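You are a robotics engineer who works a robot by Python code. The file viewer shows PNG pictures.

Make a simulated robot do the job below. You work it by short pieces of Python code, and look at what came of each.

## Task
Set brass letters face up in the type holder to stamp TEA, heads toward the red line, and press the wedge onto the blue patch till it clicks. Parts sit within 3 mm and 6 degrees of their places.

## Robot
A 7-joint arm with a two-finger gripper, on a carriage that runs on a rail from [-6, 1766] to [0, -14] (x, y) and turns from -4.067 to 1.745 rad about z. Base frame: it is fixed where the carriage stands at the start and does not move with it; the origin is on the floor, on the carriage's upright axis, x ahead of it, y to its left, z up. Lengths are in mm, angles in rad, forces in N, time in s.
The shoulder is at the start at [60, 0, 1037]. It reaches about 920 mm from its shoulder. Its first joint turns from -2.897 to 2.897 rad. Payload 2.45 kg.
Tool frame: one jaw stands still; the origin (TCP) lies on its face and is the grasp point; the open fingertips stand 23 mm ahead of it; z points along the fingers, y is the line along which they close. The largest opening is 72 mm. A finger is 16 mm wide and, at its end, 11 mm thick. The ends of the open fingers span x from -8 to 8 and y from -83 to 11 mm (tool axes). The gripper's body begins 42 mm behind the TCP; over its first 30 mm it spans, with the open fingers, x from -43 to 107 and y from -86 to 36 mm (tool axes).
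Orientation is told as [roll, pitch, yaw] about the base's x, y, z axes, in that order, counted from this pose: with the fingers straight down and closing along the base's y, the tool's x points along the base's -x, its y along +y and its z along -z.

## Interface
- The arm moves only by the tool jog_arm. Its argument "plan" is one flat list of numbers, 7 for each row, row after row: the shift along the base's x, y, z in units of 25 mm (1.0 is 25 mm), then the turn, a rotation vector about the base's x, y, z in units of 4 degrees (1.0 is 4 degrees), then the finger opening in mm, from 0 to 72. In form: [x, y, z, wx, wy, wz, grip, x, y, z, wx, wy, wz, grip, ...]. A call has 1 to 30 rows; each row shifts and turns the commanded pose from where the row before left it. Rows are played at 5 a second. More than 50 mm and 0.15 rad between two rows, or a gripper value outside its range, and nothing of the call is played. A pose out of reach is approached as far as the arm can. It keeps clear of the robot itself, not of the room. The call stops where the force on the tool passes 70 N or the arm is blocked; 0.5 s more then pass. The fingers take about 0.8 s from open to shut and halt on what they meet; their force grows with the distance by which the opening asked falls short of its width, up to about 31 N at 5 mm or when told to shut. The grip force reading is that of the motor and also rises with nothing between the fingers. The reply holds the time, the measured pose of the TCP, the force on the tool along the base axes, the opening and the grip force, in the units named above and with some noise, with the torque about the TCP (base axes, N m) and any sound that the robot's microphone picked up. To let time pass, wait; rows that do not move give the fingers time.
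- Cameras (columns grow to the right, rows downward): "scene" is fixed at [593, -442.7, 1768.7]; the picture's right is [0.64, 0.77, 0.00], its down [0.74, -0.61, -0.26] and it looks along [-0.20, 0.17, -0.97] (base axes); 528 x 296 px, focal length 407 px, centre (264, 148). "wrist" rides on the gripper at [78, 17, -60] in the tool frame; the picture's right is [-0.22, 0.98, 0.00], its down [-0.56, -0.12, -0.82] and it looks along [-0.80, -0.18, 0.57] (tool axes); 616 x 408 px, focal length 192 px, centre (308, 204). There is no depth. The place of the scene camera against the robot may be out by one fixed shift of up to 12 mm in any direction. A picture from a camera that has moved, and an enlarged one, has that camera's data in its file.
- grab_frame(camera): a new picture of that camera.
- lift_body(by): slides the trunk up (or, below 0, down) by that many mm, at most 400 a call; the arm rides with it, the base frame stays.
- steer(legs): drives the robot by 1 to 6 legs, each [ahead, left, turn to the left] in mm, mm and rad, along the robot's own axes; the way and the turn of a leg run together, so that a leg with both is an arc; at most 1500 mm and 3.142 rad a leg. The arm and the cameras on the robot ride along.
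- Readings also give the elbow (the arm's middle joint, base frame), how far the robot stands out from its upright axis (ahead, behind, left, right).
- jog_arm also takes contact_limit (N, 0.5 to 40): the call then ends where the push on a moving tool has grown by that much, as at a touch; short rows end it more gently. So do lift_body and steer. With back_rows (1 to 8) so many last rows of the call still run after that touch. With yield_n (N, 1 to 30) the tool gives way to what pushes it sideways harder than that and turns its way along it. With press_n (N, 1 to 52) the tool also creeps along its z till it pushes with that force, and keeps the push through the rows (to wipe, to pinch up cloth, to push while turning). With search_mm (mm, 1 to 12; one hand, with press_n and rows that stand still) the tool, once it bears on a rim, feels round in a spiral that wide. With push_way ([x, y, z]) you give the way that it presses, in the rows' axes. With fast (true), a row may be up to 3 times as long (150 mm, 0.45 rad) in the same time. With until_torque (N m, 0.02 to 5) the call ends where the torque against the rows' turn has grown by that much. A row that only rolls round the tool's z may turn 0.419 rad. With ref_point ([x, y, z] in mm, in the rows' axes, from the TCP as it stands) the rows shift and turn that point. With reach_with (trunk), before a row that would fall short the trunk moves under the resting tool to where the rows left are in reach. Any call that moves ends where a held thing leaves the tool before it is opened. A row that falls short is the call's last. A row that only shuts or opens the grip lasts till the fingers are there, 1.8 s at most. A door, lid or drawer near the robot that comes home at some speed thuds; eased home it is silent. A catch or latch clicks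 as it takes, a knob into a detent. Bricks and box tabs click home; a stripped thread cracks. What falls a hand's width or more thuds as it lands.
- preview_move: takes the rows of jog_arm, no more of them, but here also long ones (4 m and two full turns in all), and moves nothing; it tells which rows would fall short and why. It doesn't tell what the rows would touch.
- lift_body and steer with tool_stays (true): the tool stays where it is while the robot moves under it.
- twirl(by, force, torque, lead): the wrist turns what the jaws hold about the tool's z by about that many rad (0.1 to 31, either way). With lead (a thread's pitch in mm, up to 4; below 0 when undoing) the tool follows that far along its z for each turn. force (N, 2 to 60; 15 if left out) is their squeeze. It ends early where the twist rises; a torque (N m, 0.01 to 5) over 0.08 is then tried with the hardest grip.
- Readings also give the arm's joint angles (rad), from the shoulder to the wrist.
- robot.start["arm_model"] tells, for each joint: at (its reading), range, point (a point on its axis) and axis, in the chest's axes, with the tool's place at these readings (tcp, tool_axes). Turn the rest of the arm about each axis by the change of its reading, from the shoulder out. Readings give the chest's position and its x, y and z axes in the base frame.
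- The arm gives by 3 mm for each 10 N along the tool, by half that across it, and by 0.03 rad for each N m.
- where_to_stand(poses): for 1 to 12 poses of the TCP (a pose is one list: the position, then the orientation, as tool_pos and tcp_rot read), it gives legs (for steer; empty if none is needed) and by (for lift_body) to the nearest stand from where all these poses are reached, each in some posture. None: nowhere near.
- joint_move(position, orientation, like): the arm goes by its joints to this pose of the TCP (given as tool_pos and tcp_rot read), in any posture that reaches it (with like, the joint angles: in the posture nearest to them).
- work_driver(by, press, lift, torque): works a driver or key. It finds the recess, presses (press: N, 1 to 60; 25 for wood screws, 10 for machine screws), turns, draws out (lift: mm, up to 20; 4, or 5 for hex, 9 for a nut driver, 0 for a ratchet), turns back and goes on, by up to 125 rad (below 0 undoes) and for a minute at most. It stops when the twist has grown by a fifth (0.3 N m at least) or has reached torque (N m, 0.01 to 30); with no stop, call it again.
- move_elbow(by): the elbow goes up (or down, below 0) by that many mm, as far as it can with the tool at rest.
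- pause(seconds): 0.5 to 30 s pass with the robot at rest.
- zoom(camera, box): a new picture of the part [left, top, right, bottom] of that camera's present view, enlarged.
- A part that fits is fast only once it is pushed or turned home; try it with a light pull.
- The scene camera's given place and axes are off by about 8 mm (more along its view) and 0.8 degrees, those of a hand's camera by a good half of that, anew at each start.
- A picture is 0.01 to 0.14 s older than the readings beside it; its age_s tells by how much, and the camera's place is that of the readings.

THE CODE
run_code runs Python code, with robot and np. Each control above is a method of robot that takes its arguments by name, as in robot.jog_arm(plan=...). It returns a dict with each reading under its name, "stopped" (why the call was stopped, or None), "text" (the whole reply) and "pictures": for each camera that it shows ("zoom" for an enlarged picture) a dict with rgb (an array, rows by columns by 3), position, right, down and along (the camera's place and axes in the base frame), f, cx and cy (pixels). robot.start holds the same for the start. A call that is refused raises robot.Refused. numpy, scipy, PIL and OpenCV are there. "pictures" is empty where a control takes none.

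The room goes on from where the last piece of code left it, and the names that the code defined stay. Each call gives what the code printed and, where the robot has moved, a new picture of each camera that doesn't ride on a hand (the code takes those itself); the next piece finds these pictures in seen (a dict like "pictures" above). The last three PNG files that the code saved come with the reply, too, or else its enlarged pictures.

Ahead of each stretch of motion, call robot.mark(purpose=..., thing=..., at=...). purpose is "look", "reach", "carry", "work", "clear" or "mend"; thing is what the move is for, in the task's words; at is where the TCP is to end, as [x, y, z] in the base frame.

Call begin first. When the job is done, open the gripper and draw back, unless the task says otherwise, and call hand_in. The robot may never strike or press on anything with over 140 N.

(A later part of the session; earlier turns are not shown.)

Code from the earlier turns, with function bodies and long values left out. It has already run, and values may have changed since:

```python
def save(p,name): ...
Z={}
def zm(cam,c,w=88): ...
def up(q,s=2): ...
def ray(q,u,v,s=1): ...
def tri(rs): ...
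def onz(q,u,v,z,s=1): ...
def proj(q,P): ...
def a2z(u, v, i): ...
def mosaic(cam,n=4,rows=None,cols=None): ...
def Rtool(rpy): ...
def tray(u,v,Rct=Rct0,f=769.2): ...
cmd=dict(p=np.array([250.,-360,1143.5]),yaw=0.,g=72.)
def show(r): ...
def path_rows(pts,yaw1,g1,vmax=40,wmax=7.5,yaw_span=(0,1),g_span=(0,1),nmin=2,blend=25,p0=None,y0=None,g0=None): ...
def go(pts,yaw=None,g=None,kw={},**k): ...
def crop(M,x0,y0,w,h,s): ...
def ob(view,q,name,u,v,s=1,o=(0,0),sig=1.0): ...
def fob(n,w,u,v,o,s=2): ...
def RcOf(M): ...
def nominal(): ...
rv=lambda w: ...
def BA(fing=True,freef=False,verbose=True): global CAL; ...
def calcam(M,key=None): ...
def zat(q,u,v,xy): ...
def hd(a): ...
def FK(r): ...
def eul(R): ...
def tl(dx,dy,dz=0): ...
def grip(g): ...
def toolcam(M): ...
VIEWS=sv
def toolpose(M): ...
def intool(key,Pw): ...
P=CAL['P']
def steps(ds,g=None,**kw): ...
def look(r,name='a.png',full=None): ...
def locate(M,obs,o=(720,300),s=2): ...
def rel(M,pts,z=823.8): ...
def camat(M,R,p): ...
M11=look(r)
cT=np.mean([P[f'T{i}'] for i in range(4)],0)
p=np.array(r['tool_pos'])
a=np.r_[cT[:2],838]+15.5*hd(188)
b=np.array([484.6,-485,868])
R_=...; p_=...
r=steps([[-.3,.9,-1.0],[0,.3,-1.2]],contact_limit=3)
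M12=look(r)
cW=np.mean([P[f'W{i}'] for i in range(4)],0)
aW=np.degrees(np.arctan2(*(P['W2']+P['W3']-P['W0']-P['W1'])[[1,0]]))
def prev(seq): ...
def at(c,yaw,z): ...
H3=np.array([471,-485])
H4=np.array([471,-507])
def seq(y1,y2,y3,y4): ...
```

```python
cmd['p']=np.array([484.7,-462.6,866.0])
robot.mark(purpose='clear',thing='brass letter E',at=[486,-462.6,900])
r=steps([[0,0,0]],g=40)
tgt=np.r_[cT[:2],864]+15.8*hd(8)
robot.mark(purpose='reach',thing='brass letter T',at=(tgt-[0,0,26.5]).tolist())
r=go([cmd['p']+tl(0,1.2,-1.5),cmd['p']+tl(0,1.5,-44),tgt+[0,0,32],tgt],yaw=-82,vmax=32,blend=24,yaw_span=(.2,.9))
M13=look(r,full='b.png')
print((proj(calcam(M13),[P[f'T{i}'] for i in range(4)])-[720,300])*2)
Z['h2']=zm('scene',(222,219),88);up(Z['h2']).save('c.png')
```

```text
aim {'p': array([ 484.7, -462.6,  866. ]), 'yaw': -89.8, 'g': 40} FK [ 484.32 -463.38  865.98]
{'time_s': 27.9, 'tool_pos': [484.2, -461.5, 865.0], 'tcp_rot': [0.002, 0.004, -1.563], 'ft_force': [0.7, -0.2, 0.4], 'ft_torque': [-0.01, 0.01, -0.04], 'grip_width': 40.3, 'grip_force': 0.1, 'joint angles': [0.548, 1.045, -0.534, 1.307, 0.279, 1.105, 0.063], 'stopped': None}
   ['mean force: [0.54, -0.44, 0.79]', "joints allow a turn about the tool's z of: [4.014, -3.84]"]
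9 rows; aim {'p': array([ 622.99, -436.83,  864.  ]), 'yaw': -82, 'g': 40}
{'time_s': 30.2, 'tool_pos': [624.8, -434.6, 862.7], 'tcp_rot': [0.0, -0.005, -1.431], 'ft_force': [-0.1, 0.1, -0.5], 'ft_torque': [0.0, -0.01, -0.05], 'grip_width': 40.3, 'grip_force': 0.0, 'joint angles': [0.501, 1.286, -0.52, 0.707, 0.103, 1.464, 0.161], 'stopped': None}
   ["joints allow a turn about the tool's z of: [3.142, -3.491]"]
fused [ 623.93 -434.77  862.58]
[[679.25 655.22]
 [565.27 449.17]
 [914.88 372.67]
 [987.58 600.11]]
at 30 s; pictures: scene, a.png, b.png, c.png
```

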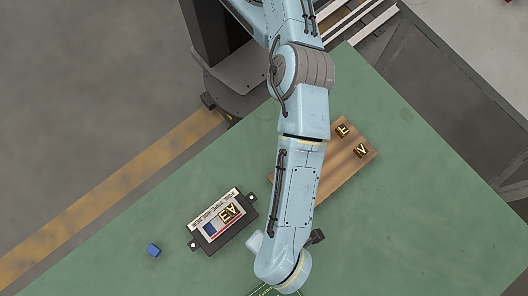

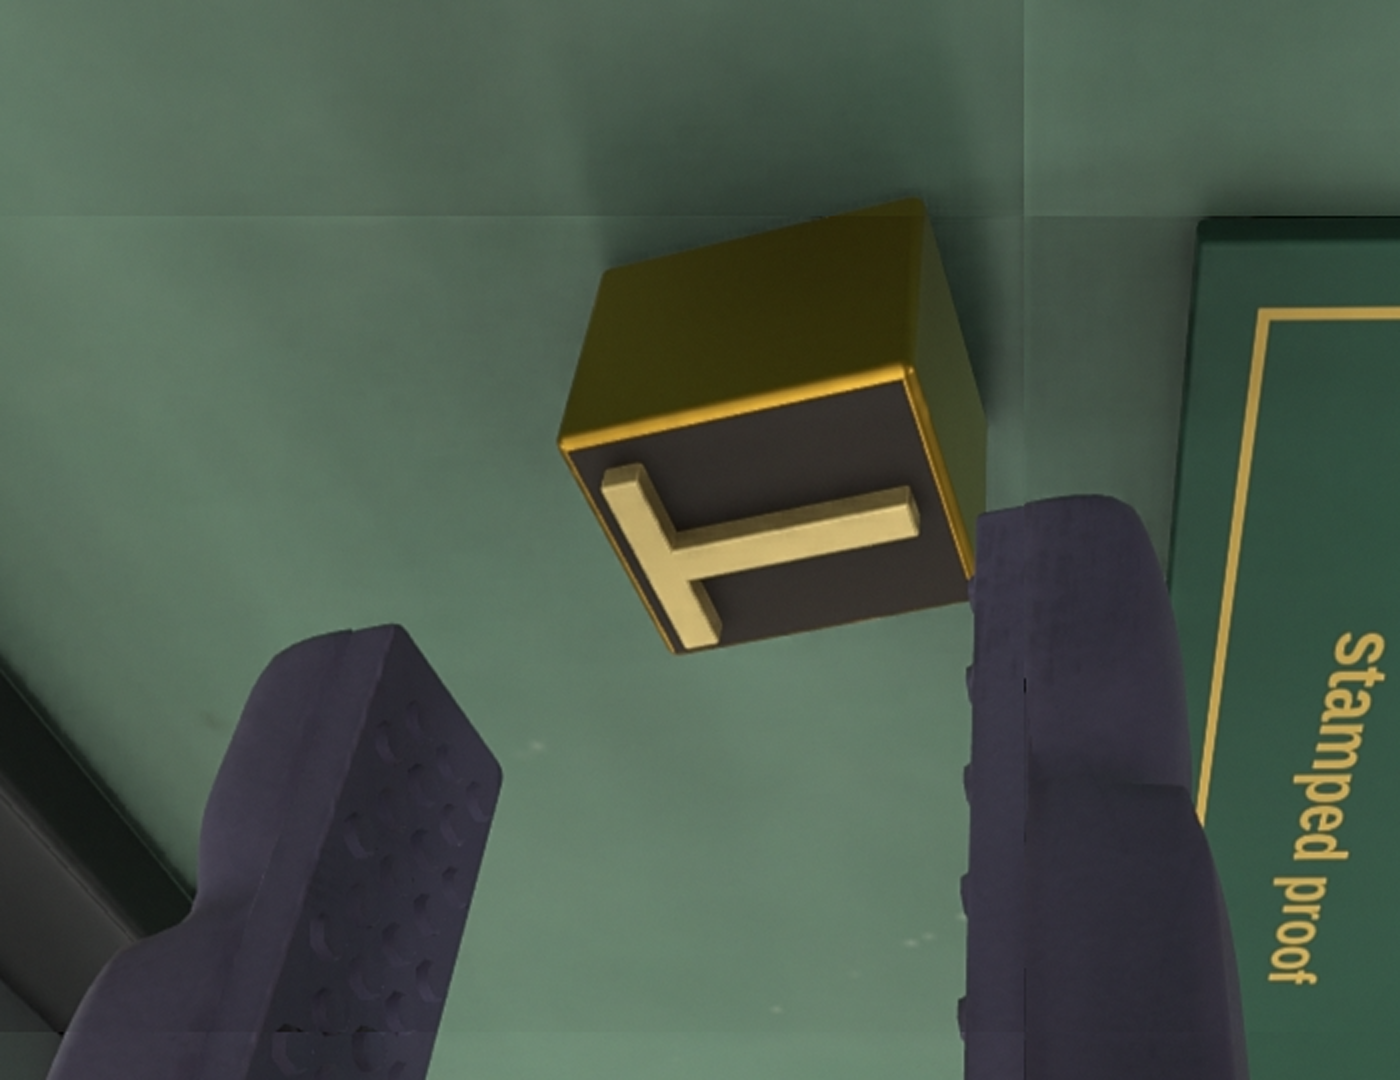

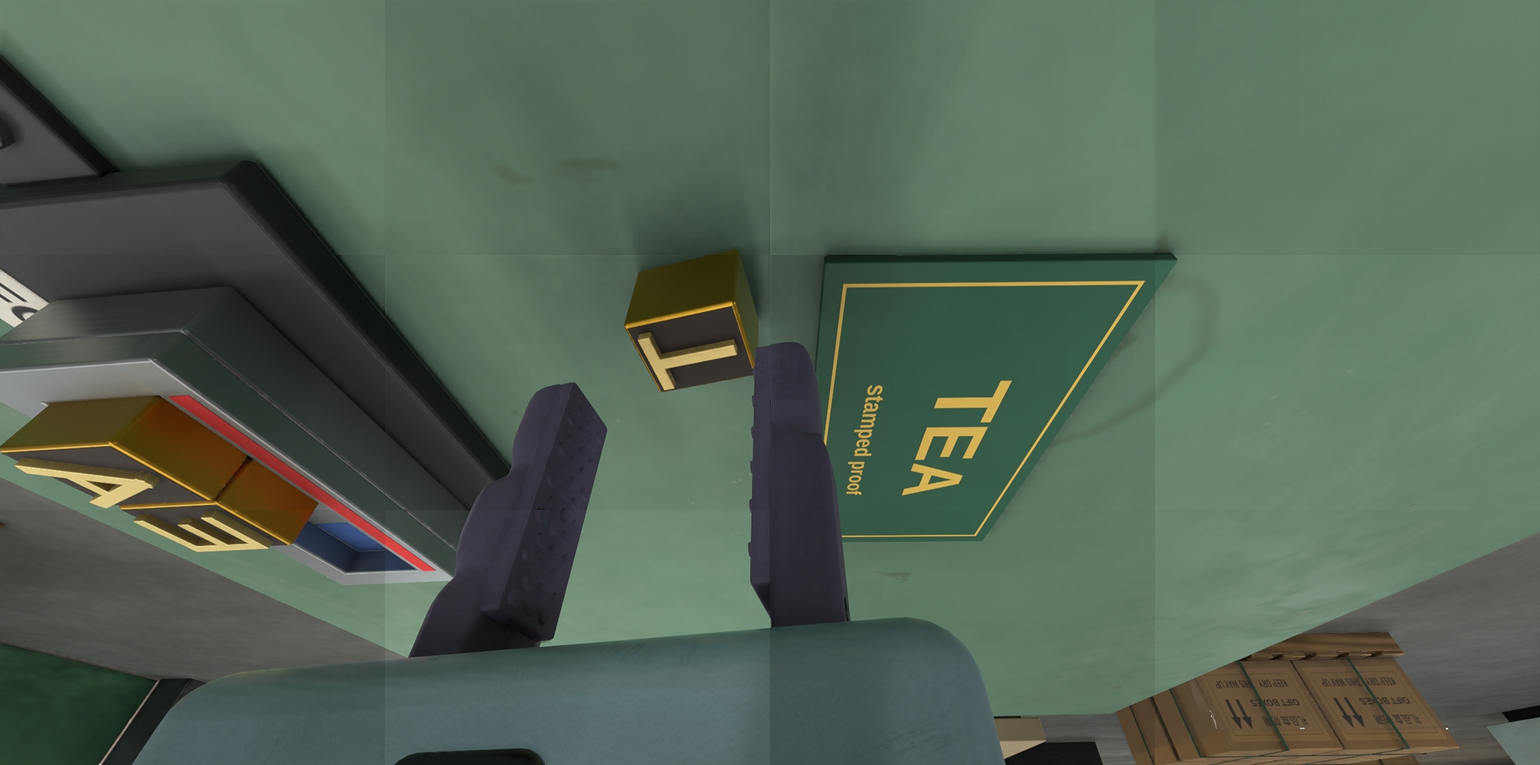

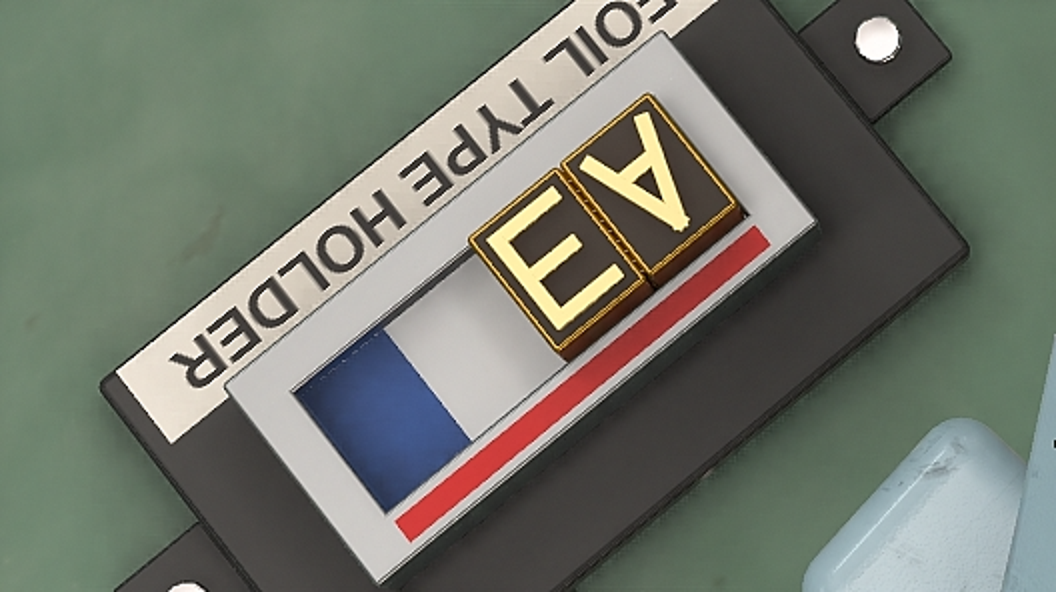

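```python
qs=calcam(Z['h2'],'S');print(np.array([onz(qs,u,v,853.7,2) for u,v in [(469,239),(557,168),(647,280),(559,351)]]))
c=rel(M13,[(562,444),(907,372),(676,652)])
cmd['p']=toolpose(M13)[1]-[.3,.6,0]
tgt=cmd['p']+tl(c[0],c[1]+15.6,c[2]-14)
r=go([tgt],vmax=14,kw=dict(contact_limit=6))
M14=look(r)
```

```text
[[ 457.13 -473.35  853.7 ]
 [ 457.17 -452.19  853.7 ]
 [ 484.65 -452.07  853.7 ]
 [ 484.5  -473.1   853.7 ]]
[[  8.97 -30.93  38.76]
 [  9.06  -4.1   38.74]
 [-11.84 -30.6   38.86]] centre [ -1.39 -17.35  38.8 ] world [ 606.94 -438.74  823.8 ] skew 0.18728052661774966
4 rows; aim {'p': array([ 622.1 , -436.98,  837.78]), 'yaw': -82, 'g': 40}
{'time_s': 31.8, 'tool_pos': [621.7, -436.7, 836.9], 'tcp_rot': [0.0, -0.005, -1.431], 'ft_force': [0.5, 1.0, -0.2], 'ft_torque': [0.01, 0.01, -0.01], 'grip_width': 40.3, 'grip_force': 0.0, 'joint angles': [0.506, 1.314, -0.508, 0.723, 0.126, 1.407, 0.171], 'stopped': None}
   ["joints allow a turn about the tool's z of: [3.142, -3.491]"]
fused [ 621.54 -436.92  837.36]
at 32 s; pictures: scene, a.png
```

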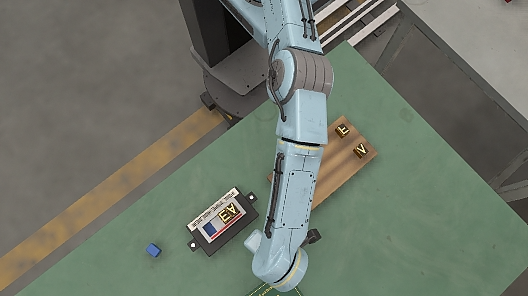

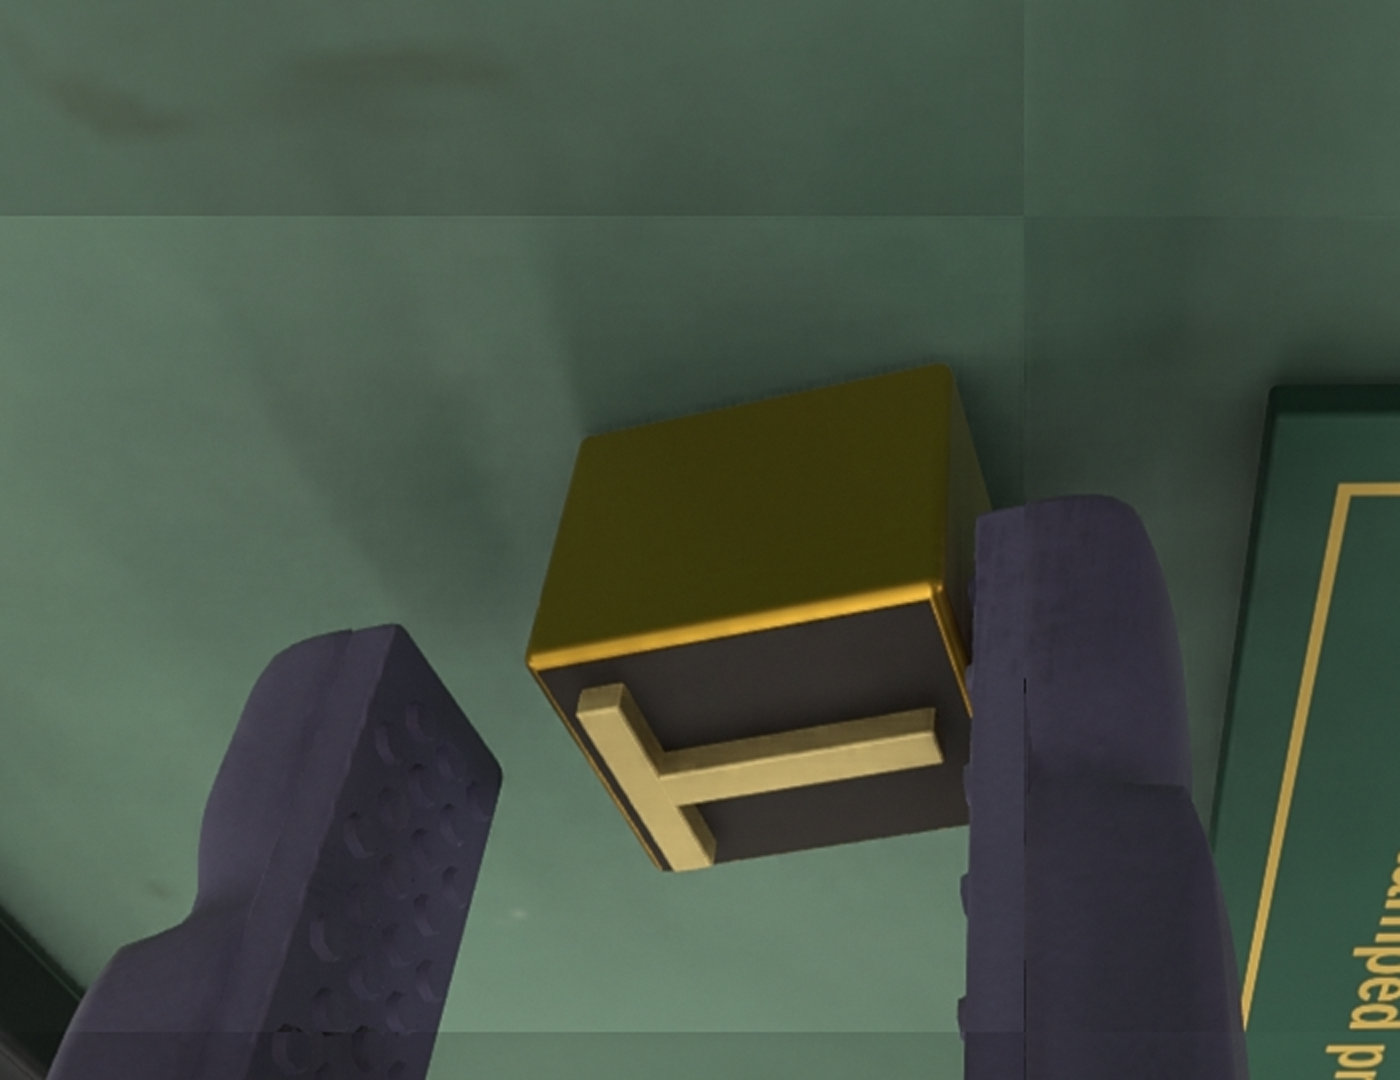

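```python
r=grip(0)
assert 25<r['grip_width']<29
cmd['p']=np.array([621.8,-436.9,837.6])
tgt=np.array([457.5,-491,886.])
kw=dict(vmax=40,wmax=8.3,blend=35,yaw_span=(.04,.88))
pts=[cmd['p']+[0,0,78],tgt+[0,0,36],tgt]
rows=path_rows(pts,-269.8,0,**kw);print(len(rows),np.abs(rows[:,5]).max()*4)
x=robot.preview_move(plan=[float(v) for v in rows.ravel()]);print(x['text'])
assert 'every row' in x['text']
robot.mark(purpose='carry',thing='brass letter T',at=[457.5,-484.7,867])
r=go(pts,yaw=-269.8,**kw)
M15=look(r,full='b.png')
for n in P:
    if n[:2] in('in','re','ou'):print(n,(proj(calcam(M15),P[n])-[720,300])*2)
```

```text
{'time_s': 32.5, 'tool_pos': [621.1, -436.0, 838.9], 'tcp_rot': [0.0, -0.005, -1.431], 'ft_force': [-0.3, 0.8, 1.4], 'ft_torque': [-0.01, 0.01, -0.01], 'grip_width': 27.4, 'grip_force': 30.9, 'joint angles': [0.506, 1.312, -0.508, 0.723, 0.126, 1.408, 0.171], 'stopped': None}
   ['mean force: [-0.23, -0.11, 0.86]', "joints allow a turn about the tool's z of: [3.142, -3.491]"]
27 8.08328088845326
every row is in reach
27 rows; aim {'p': array([ 457.5, -491. ,  886. ]), 'yaw': -269.8, 'g': 0}
{'time_s': 38.4, 'tool_pos': [457.1, -490.4, 885.4], 'tcp_rot': [0.002, -0.004, 1.58], 'ft_force': [-0.2, 1.1, -0.9], 'ft_torque': [-0.03, 0.02, 0.02], 'grip_width': 27.4, 'grip_force': 31.2, 'joint angles': [0.36, 1.316, -1.248, 1.281, 0.744, 1.611, 2.663], 'stopped': None}
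   ["joints allow a turn about the tool's z of: [1.047, -6.283]"]
fused [ 456.7  -490.81  885.38]
in_fl [[859.78 940.61]]
in_fr [[479.38 152.76]]
in_nl [[1121.19  908.05]]
in_nr [[904.9   57.09]]
out_fl [[808.67 996.92]]
out_fr [[278.94  38.89]]
out_nl [[1207.64  945.69]]
out_nr [[1012.4  -146.87]]
red_fl [[799.94 949.73]]
red_fr [[383.8  183.17]]
red_nl [[842.49 945.35]]
red_nr [[453.77 168.99]]
at 38 s; pictures: scene, a.png, b.png
```

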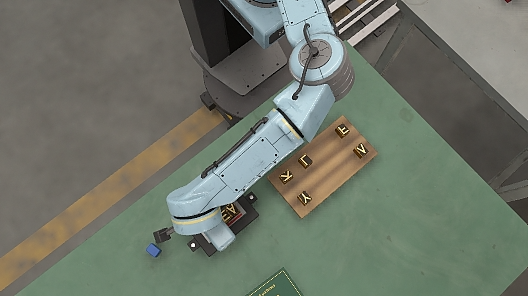

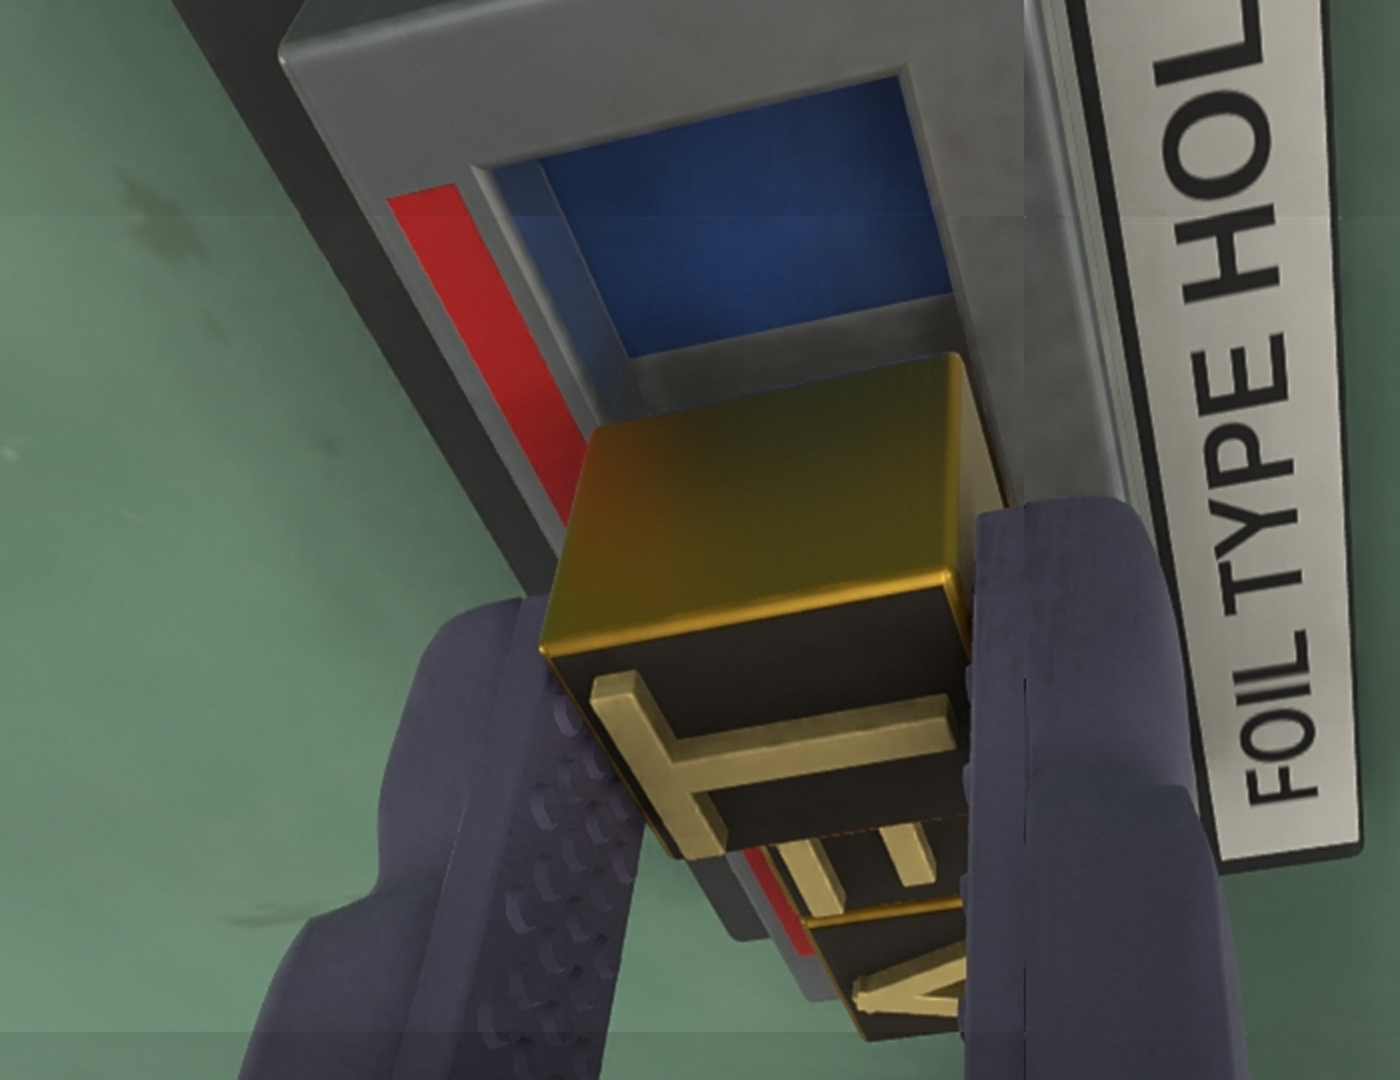

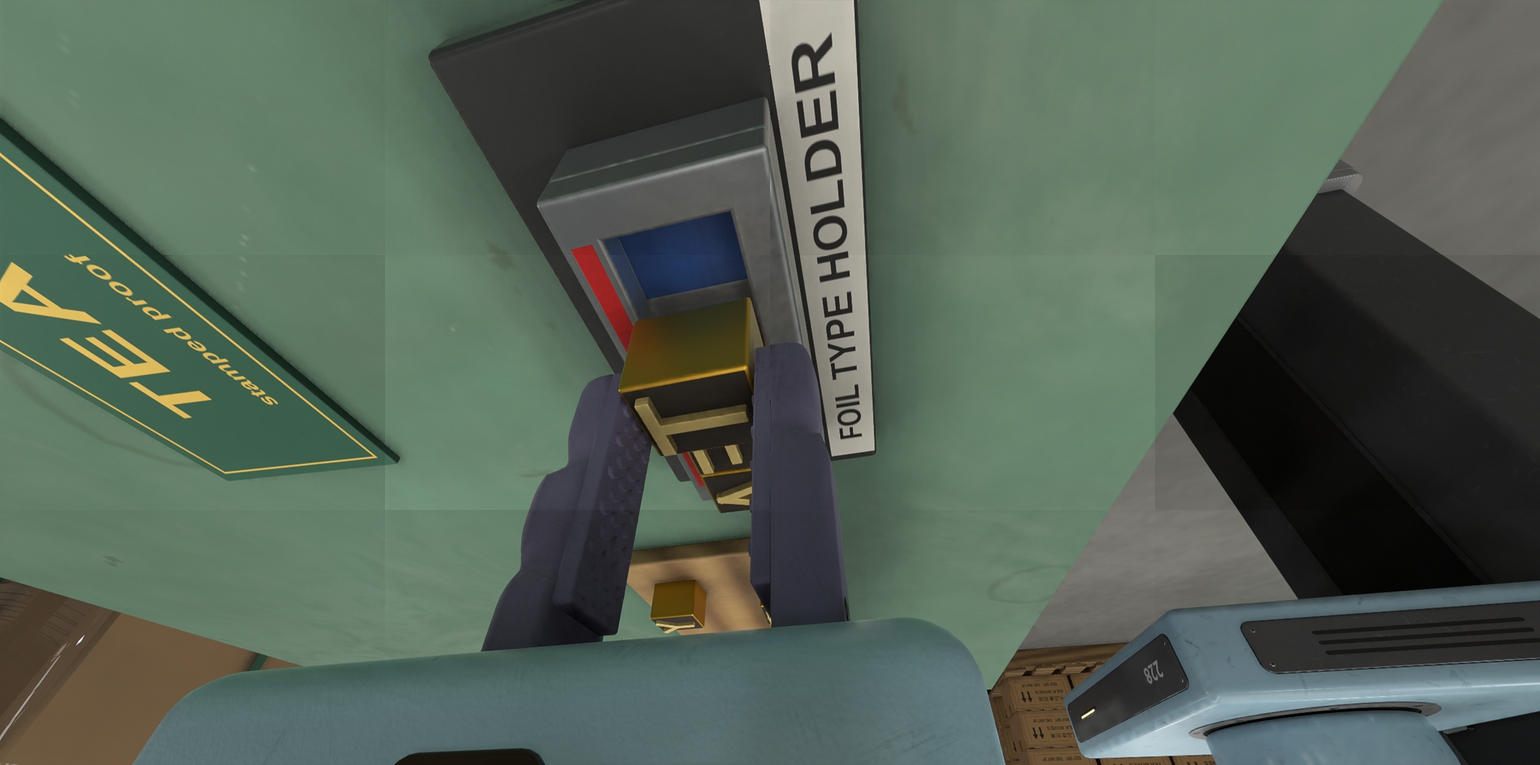

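```python
VIEWS['15']=(M15,r)
o15=dict(in_fr=(472,165),in_nr=(906,64),out_fr=(282,57),red_fr=(387,199),red_nr=(455,183),red_fl=(800,956),out_fl=(810,1002))
for n,c in o15.items(): ob('15',M15,n,*c,2,(720,300),1.2 if n[0]=='r' else 3)
ob('15',M15,'c0',377,458,1/1.6,(0,0),2)
BA(verbose=False);P=CAL['P']
for n in P:
    if n[:2] in('in','re','ou') or n[0]=='W':print(n,P[n])
R_,p_=locate(M15,o15);q=camat(M15,R_,p_);qt=toolcam(M15)
print(np.array([onz(qt,720+u/2,300+v/2,13.9) for u,v in [(544,650),(946,578),(672,857)]]),np.array([onz(qt,720+u/2,300+v/2,37.2) for u,v in [(594,428),(955,351)]]))
print('inner edge',np.array([onz(q,720+u/2,300+v/2,839.8) for u,v in [(487,170),(899,75),(951,293),(603,420)]]))
print('blue',np.array([onz(q,720+u/2,300+v/2,830.5) for u,v in [(630,357),(951,293),(540,163)]]))
qs=calcam(Z['h2'],'S');print(np.array([onz(qs,u,v,853.7,2) for u,v in [(469,239),(557,168),(647,280),(559,351)]]))
print('A/E seam',onz(q,720+807/2,300+923/2,853.7))
```

```text
cost 19.8 387 mount [-4.63  5.97 -1.21 -7.85 -0.27 -3.18] sd [1.19 1.23 1.2  0.32 0.19 0.64] pm [ 70.04  17.41 -63.34] scene [  4.54   1.68  -1.51   6.11 -12.85   5.57] f [ 0. -0.]
dev [[-0.23 -0.03  0.23  0.02  0.02 -0.07]
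 [ 0.13 -0.05 -0.13 -0.19 -0.03 -0.02]
 [-0.26  0.12  0.16  0.25  0.1   0.16]
 [-0.08  0.16  0.01 -0.01  0.01  0.05]
 [-0.12  0.14 -0.31 -0.05 -0.1  -0.12]]
W0 [ 413.6  -647.68  824.23]
W1 [ 409.55 -629.41  824.  ]
W2 [ 435.33 -623.41  823.92]
W3 [ 439.47 -641.6   823.83]
in_fl [ 486.07 -428.64  840.43]
in_fr [ 486.29 -517.12  840.46]
in_nl [ 456.01 -428.4   840.57]
in_nr [ 456.43 -517.09  840.42]
out_fl [ 495.19 -419.42  840.44]
out_fr [ 495.39 -526.01  840.39]
out_nl [ 447.33 -419.5   840.51]
out_nr [ 447.43 -526.26  840.52]
red_fl [ 493.06 -428.97  840.93]
red_fr [ 493.37 -516.63  841.03]
red_nl [ 488.01 -428.88  841.01]
red_nr [ 488.24 -516.64  841.03]
tool [ 456.69 -490.78  885.08] yaw [ 0.11 -0.16 90.5 ] corr [ 0.2   0.29 -0.87 -0.    0.03 -0.31] res [ 3.3  0.  -0.9  1.4 -0.9 -1.1 -0.8 -0.3 -0.5 -0.2  0.1  0.1 -0.4  0.2]
[[ 10.25 -27.14  13.9 ]
 [ 10.21  -0.24  13.9 ]
 [-10.5  -27.06  13.9 ]] [[ 10.79 -27.3   37.2 ]
 [ 10.98  -0.    37.2 ]]
inner edge [[ 486.17 -516.43  839.8 ]
 [ 457.   -516.43  839.8 ]
 [ 457.25 -501.38  839.8 ]
 [ 486.52 -496.97  839.8 ]]
blue [[ 485.89 -496.41  830.5 ]
 [ 458.73 -496.25  830.5 ]
 [ 486.06 -512.25  830.5 ]]
[[ 457.17 -473.06  853.7 ]
 [ 457.19 -451.9   853.7 ]
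 [ 484.68 -451.74  853.7 ]
 [ 484.55 -472.78  853.7 ]]
A/E seam [ 484.39 -449.65  853.7 ]
at 38 s; pictures: none, as the robot has not moved
```

```python
cmd['p']=p_.copy()
r=steps([[.9,2.2,-2.5],[.1,1.3,-4],[0,.6,-4.5],[0,.8,-4],[0,2.2,-1.6],[0,.6,-1.4]],contact_limit=4)
M16=look(r)
```

```text
aim {'p': array([ 457.69, -483.08,  867.08]), 'yaw': -269.8, 'g': 0} FK [ 457.23 -484.89  867.48]
{'time_s': 39.9, 'tool_pos': [459.5, -485.8, 867.2], 'tcp_rot': [0.004, -0.004, 1.58], 'ft_force': [-1.9, -0.6, -1.1], 'ft_torque': [-0.01, 0.04, -0.04], 'grip_width': 27.4, 'grip_force': 31.0, 'joint angles': [0.344, 1.337, -1.239, 1.307, 0.778, 1.58, 2.667], 'stopped': None}
   ["joints allow a turn about the tool's z of: [1.047, -6.283]"]
fused [ 458.28 -485.    867.64]
at 40 s; pictures: scene, a.png
```

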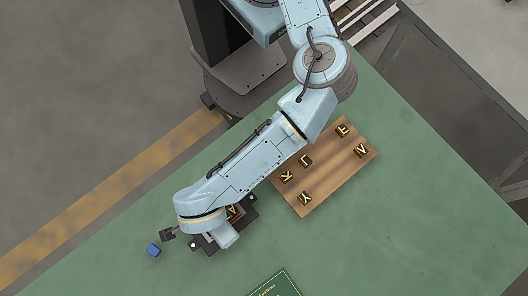

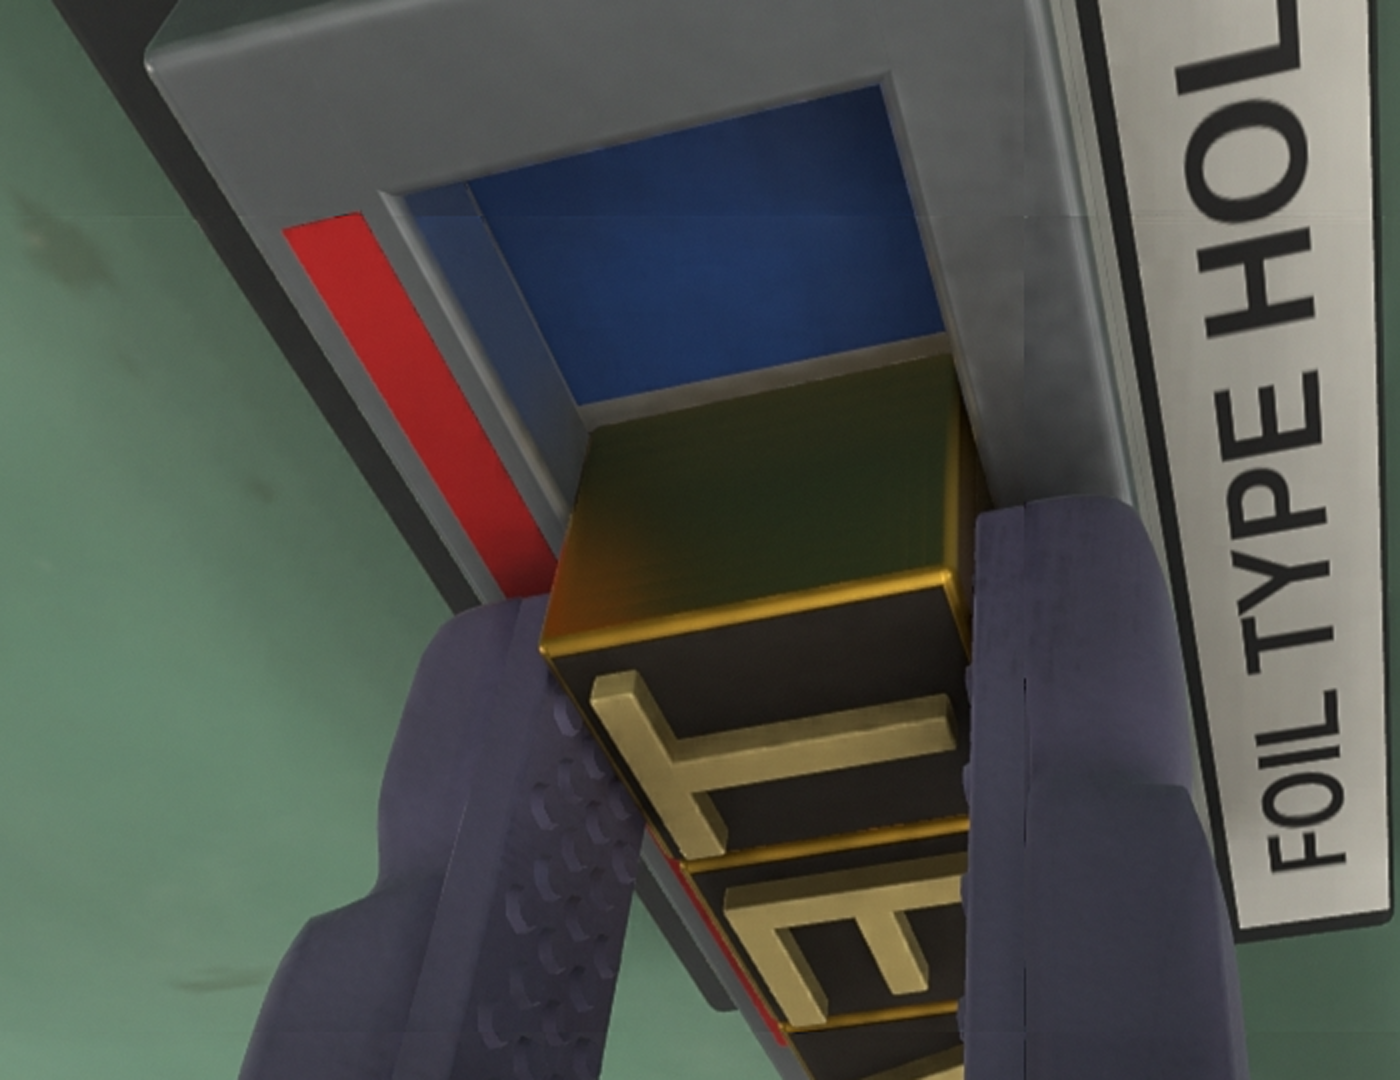

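```python
R_,p_=locate(M16,dict(in_fr=(382,190),in_nr=(890,71),out_fr=(150,68),red_fr=(282,230),red_nr=(362,211),red_fl=(778,1046)))
q=camat(M16,R_,p_)
print('T foot',p_+np.array([[10.9,0.1,37.3],[10.9,-27.4,37.3],[-.1,-13.65,37.3]])@R_.T)
print('inner edge',np.array([onz(q,720+u/2,300+v/2,839.8) for u,v in [(401,195),(881,84)]]))
print('E edge',onz(q,720+686/2,300+866/2,853.9),onz(q,720+783/2,300+1029/2,853.9))
cW=np.mean([P[f'W{i}'] for i in range(4)],0);aW=np.degrees(np.arctan2(*(P['W2']+P['W3']-P['W0']-P['W1'])[[1,0]]));print(cW,aW)
cmd['p']=p_+[0,.8,0]
tgt=np.r_[cW[:2],864]+15.8*hd(aW+180)
pts=[cmd['p']+tl(0,1.2,-1.5),cmd['p']+tl(0,1.5,-44),tgt+[0,0,32],tgt];kw=dict(vmax=32,blend=24,yaw_span=(.2,.9))
rows=path_rows(pts,aW-270,40,**kw)
print(robot.preview_move(plan=[float(v) for v in rows.ravel()]+[0,0,-1.1,0,0,0,40,0,-.2,0,0,0,0,40])['text'])
up(zm('scene',(160,247),60)).save('a.png')
```

```text
tool [ 458.29 -484.07  868.08] yaw [ 0.23 -0.14 90.48] corr [ 0.1   0.58 -0.2   0.01  0.93  0.44] res [ 3.4  0.5 -1.6  2.3 -1.1 -2.8 -0.6 -0.1 -0.8  0.2  1.7  0.1]
T foot [[ 458.13 -494.88  830.75]
 [ 485.63 -494.65  830.64]
 [ 471.79 -483.76  830.72]]
inner edge [[ 486.04 -516.49  839.8 ]
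 [ 456.96 -516.49  839.8 ]]
E edge [ 484.68 -471.89  853.9 ] [ 484.66 -449.5   853.9 ]
[ 424.49 -635.53  823.99] 13.16133748060583
every row is in reach
at 40 s; pictures: scene, a.png
```

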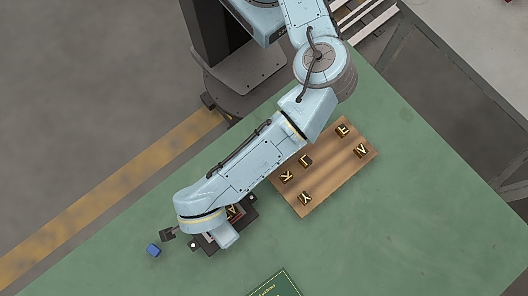

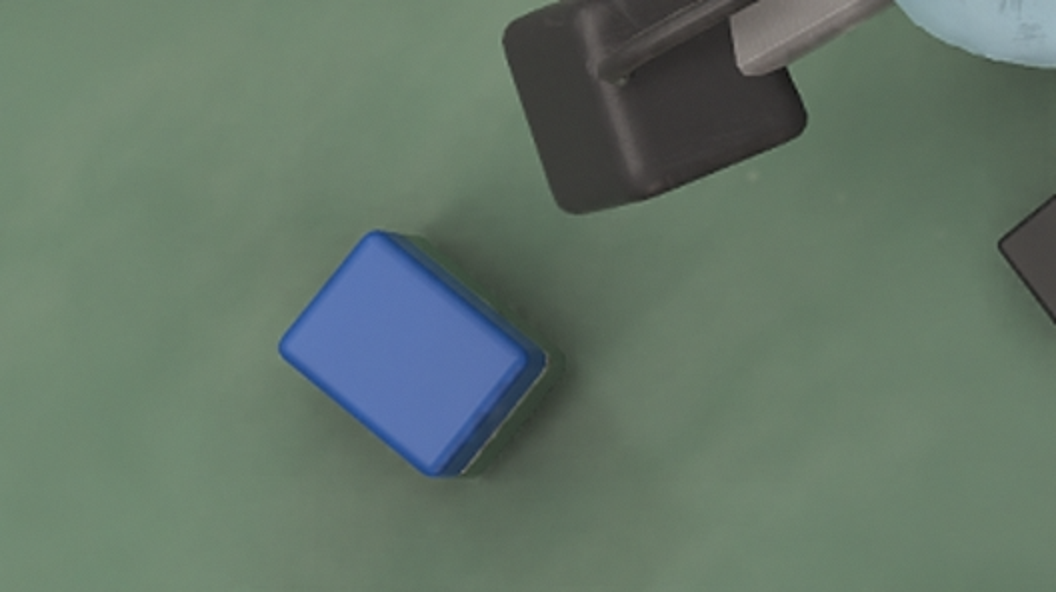

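```python
robot.mark(purpose='clear',thing='brass letter T',at=[457,-484,900])
r=steps([[0,0,0]],g=40)
robot.mark(purpose='reach',thing='wedge',at=(tgt-[0,0,26.5]).tolist())
r=go(pts,yaw=aW-270,**kw)
M17=look(r,full='b.png')
print((proj(calcam(M17),[P[f'W{i}'] for i in range(4)])-[720,300])*2)
Z['h3']=zm('scene',(222,219),88);up(Z['h3']).save('c.png')
```

```text
aim {'p': array([ 458.29, -483.27,  868.08]), 'yaw': -269.8, 'g': 40} FK [ 458.32 -483.83  867.52]
{'time_s': 40.4, 'tool_pos': [459.3, -485.7, 867.2], 'tcp_rot': [0.004, -0.004, 1.58], 'ft_force': [-1.5, 0.0, -0.6], 'ft_torque': [-0.01, 0.03, -0.02], 'grip_width': 40.3, 'grip_force': 0.1, 'joint angles': [0.342, 1.337, -1.239, 1.307, 0.778, 1.581, 2.667], 'stopped': None}
   ['mean force: [-1.22, 0.15, 0.05]', "joints allow a turn about the tool's z of: [1.047, -6.283]"]
10 rows; aim {'p': array([ 409.1 , -639.13,  864.  ]), 'yaw': np.float64(-256.8386625193942), 'g': 40}
{'time_s': 42.8, 'tool_pos': [408.0, -640.1, 862.7], 'tcp_rot': [0.006, 0.0, 1.801], 'ft_force': [0.0, 0.7, 0.5], 'ft_torque': [0.02, 0.04, -0.01], 'grip_width': 40.3, 'grip_force': 0.0, 'joint angles': [0.892, 1.477, -1.154, 0.443, 0.592, 1.789, 2.63], 'stopped': None}
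   ["joints allow a turn about the tool's z of: [0.349, -5.934]"]
fused [ 408.21 -640.03  863.19]
[[914.27 376.39]
 [973.49 579.9 ]
 [671.39 634.14]
 [574.61 444.2 ]]
at 43 s; pictures: scene, a.png, b.png, c.png
```

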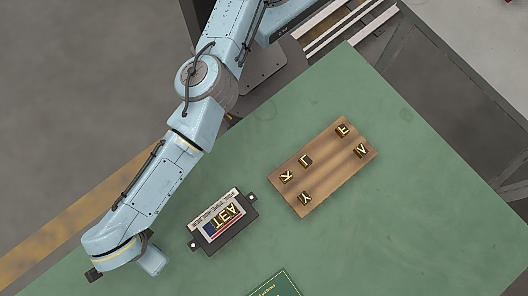

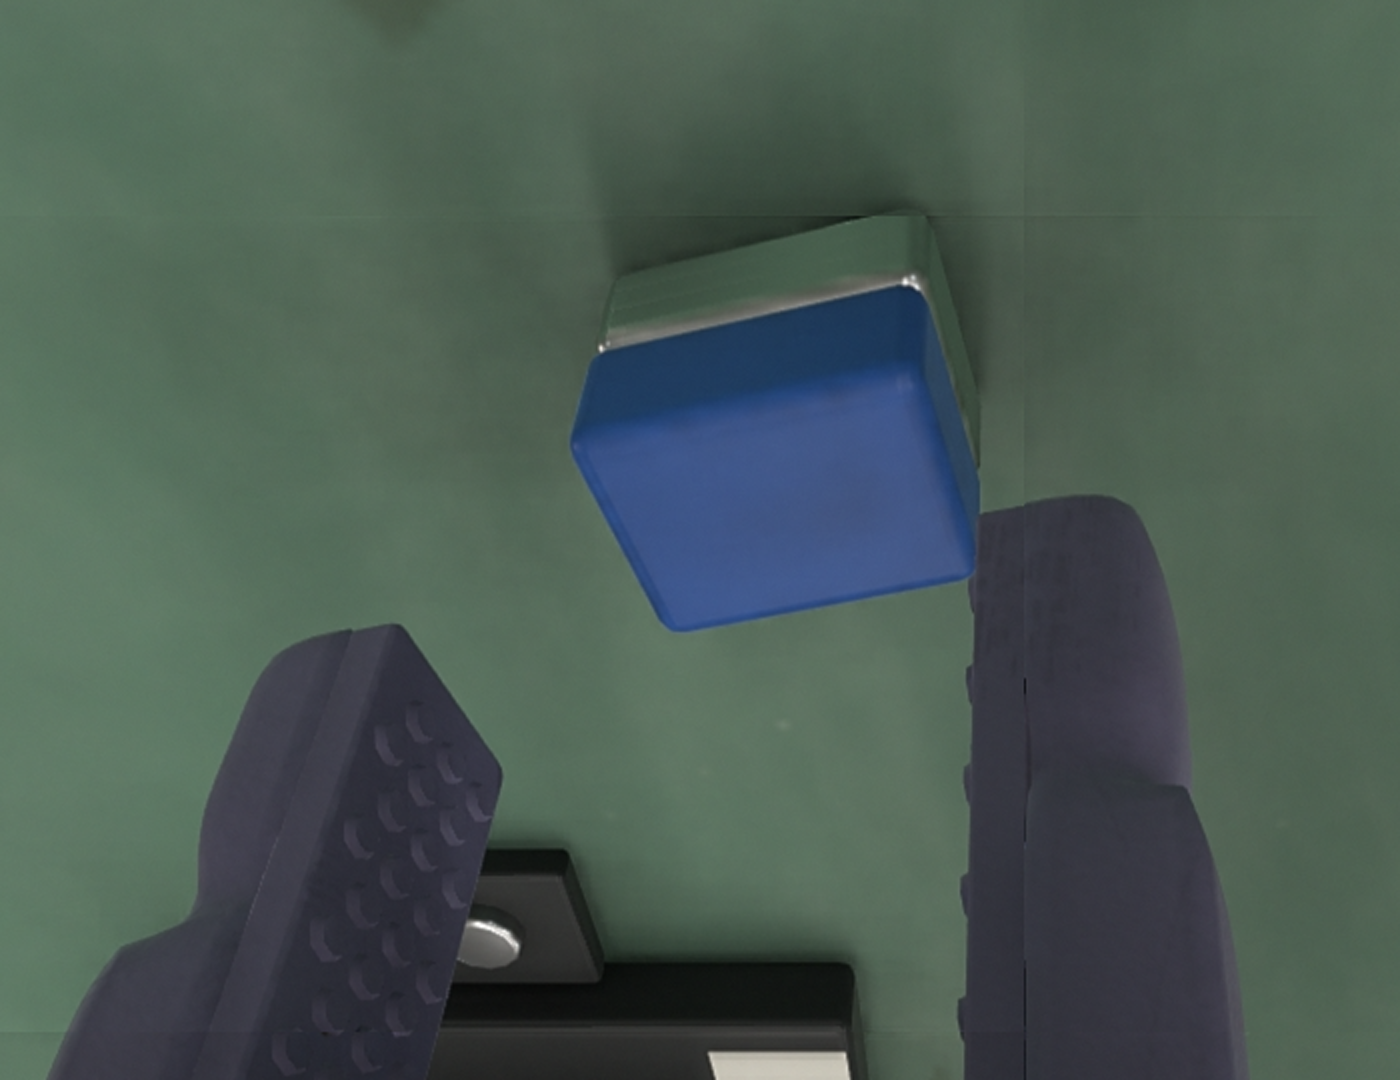

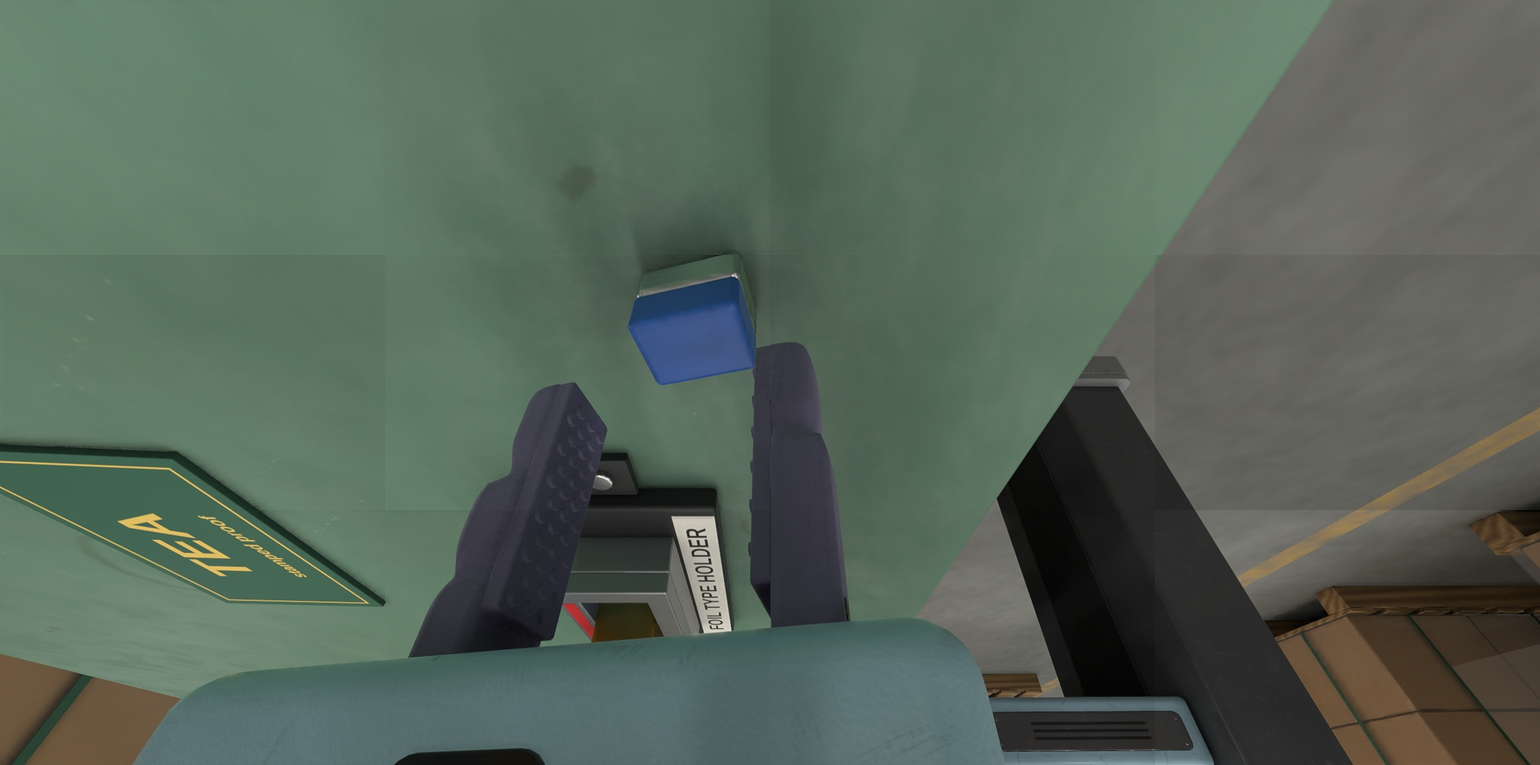

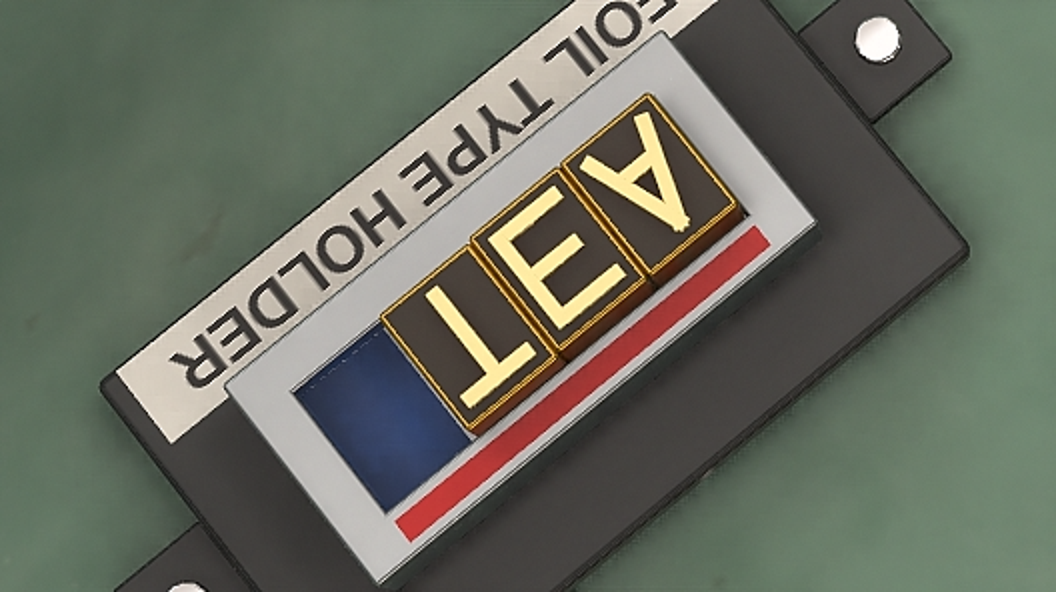

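```python
qs=calcam(Z['h3'],'S');print(np.array([onz(qs,u,v,854,2) for u,v in [(381,318),(469,247),(558,360),(470,431)]]))
c=rel(M17,[(577,445),(914,379),(672,629)],824)
cmd['p']=toolpose(M17)[1]
tgt=cmd['p']+tl(c[0],c[1]+15.9,c[2]-14)
r=go([tgt],vmax=14,kw=dict(contact_limit=6))
M18=look(r)
```

```text
[[ 458.39 -494.95  854.  ]
 [ 458.41 -473.97  854.  ]
 [ 485.79 -473.95  854.  ]
 [ 485.66 -494.79  854.  ]]
[[  8.63 -30.01  39.08]
 [  8.35  -3.79  39.17]
 [ -9.45 -30.02  39.08]] centre [ -0.55 -16.91  39.13] world [ 424.4  -635.69  824.  ] skew -0.6121899079426639
4 rows; aim {'p': array([ 409.06, -639.27,  838.06]), 'yaw': np.float64(-256.8386625193942), 'g': 40}
{'time_s': 44.3, 'tool_pos': [411.1, -639.5, 838.5], 'tcp_rot': [0.004, -0.002, 1.799], 'ft_force': [-0.6, 0.8, 0.0], 'ft_torque': [0.01, 0.05, -0.03], 'grip_width': 40.3, 'grip_force': 0.0, 'joint angles': [0.89, 1.508, -1.14, 0.443, 0.613, 1.744, 2.655], 'stopped': None}
   ["joints allow a turn about the tool's z of: [0.349, -5.934]"]
fused [ 410.14 -639.11  838.68]
at 44 s; pictures: scene, a.png
```

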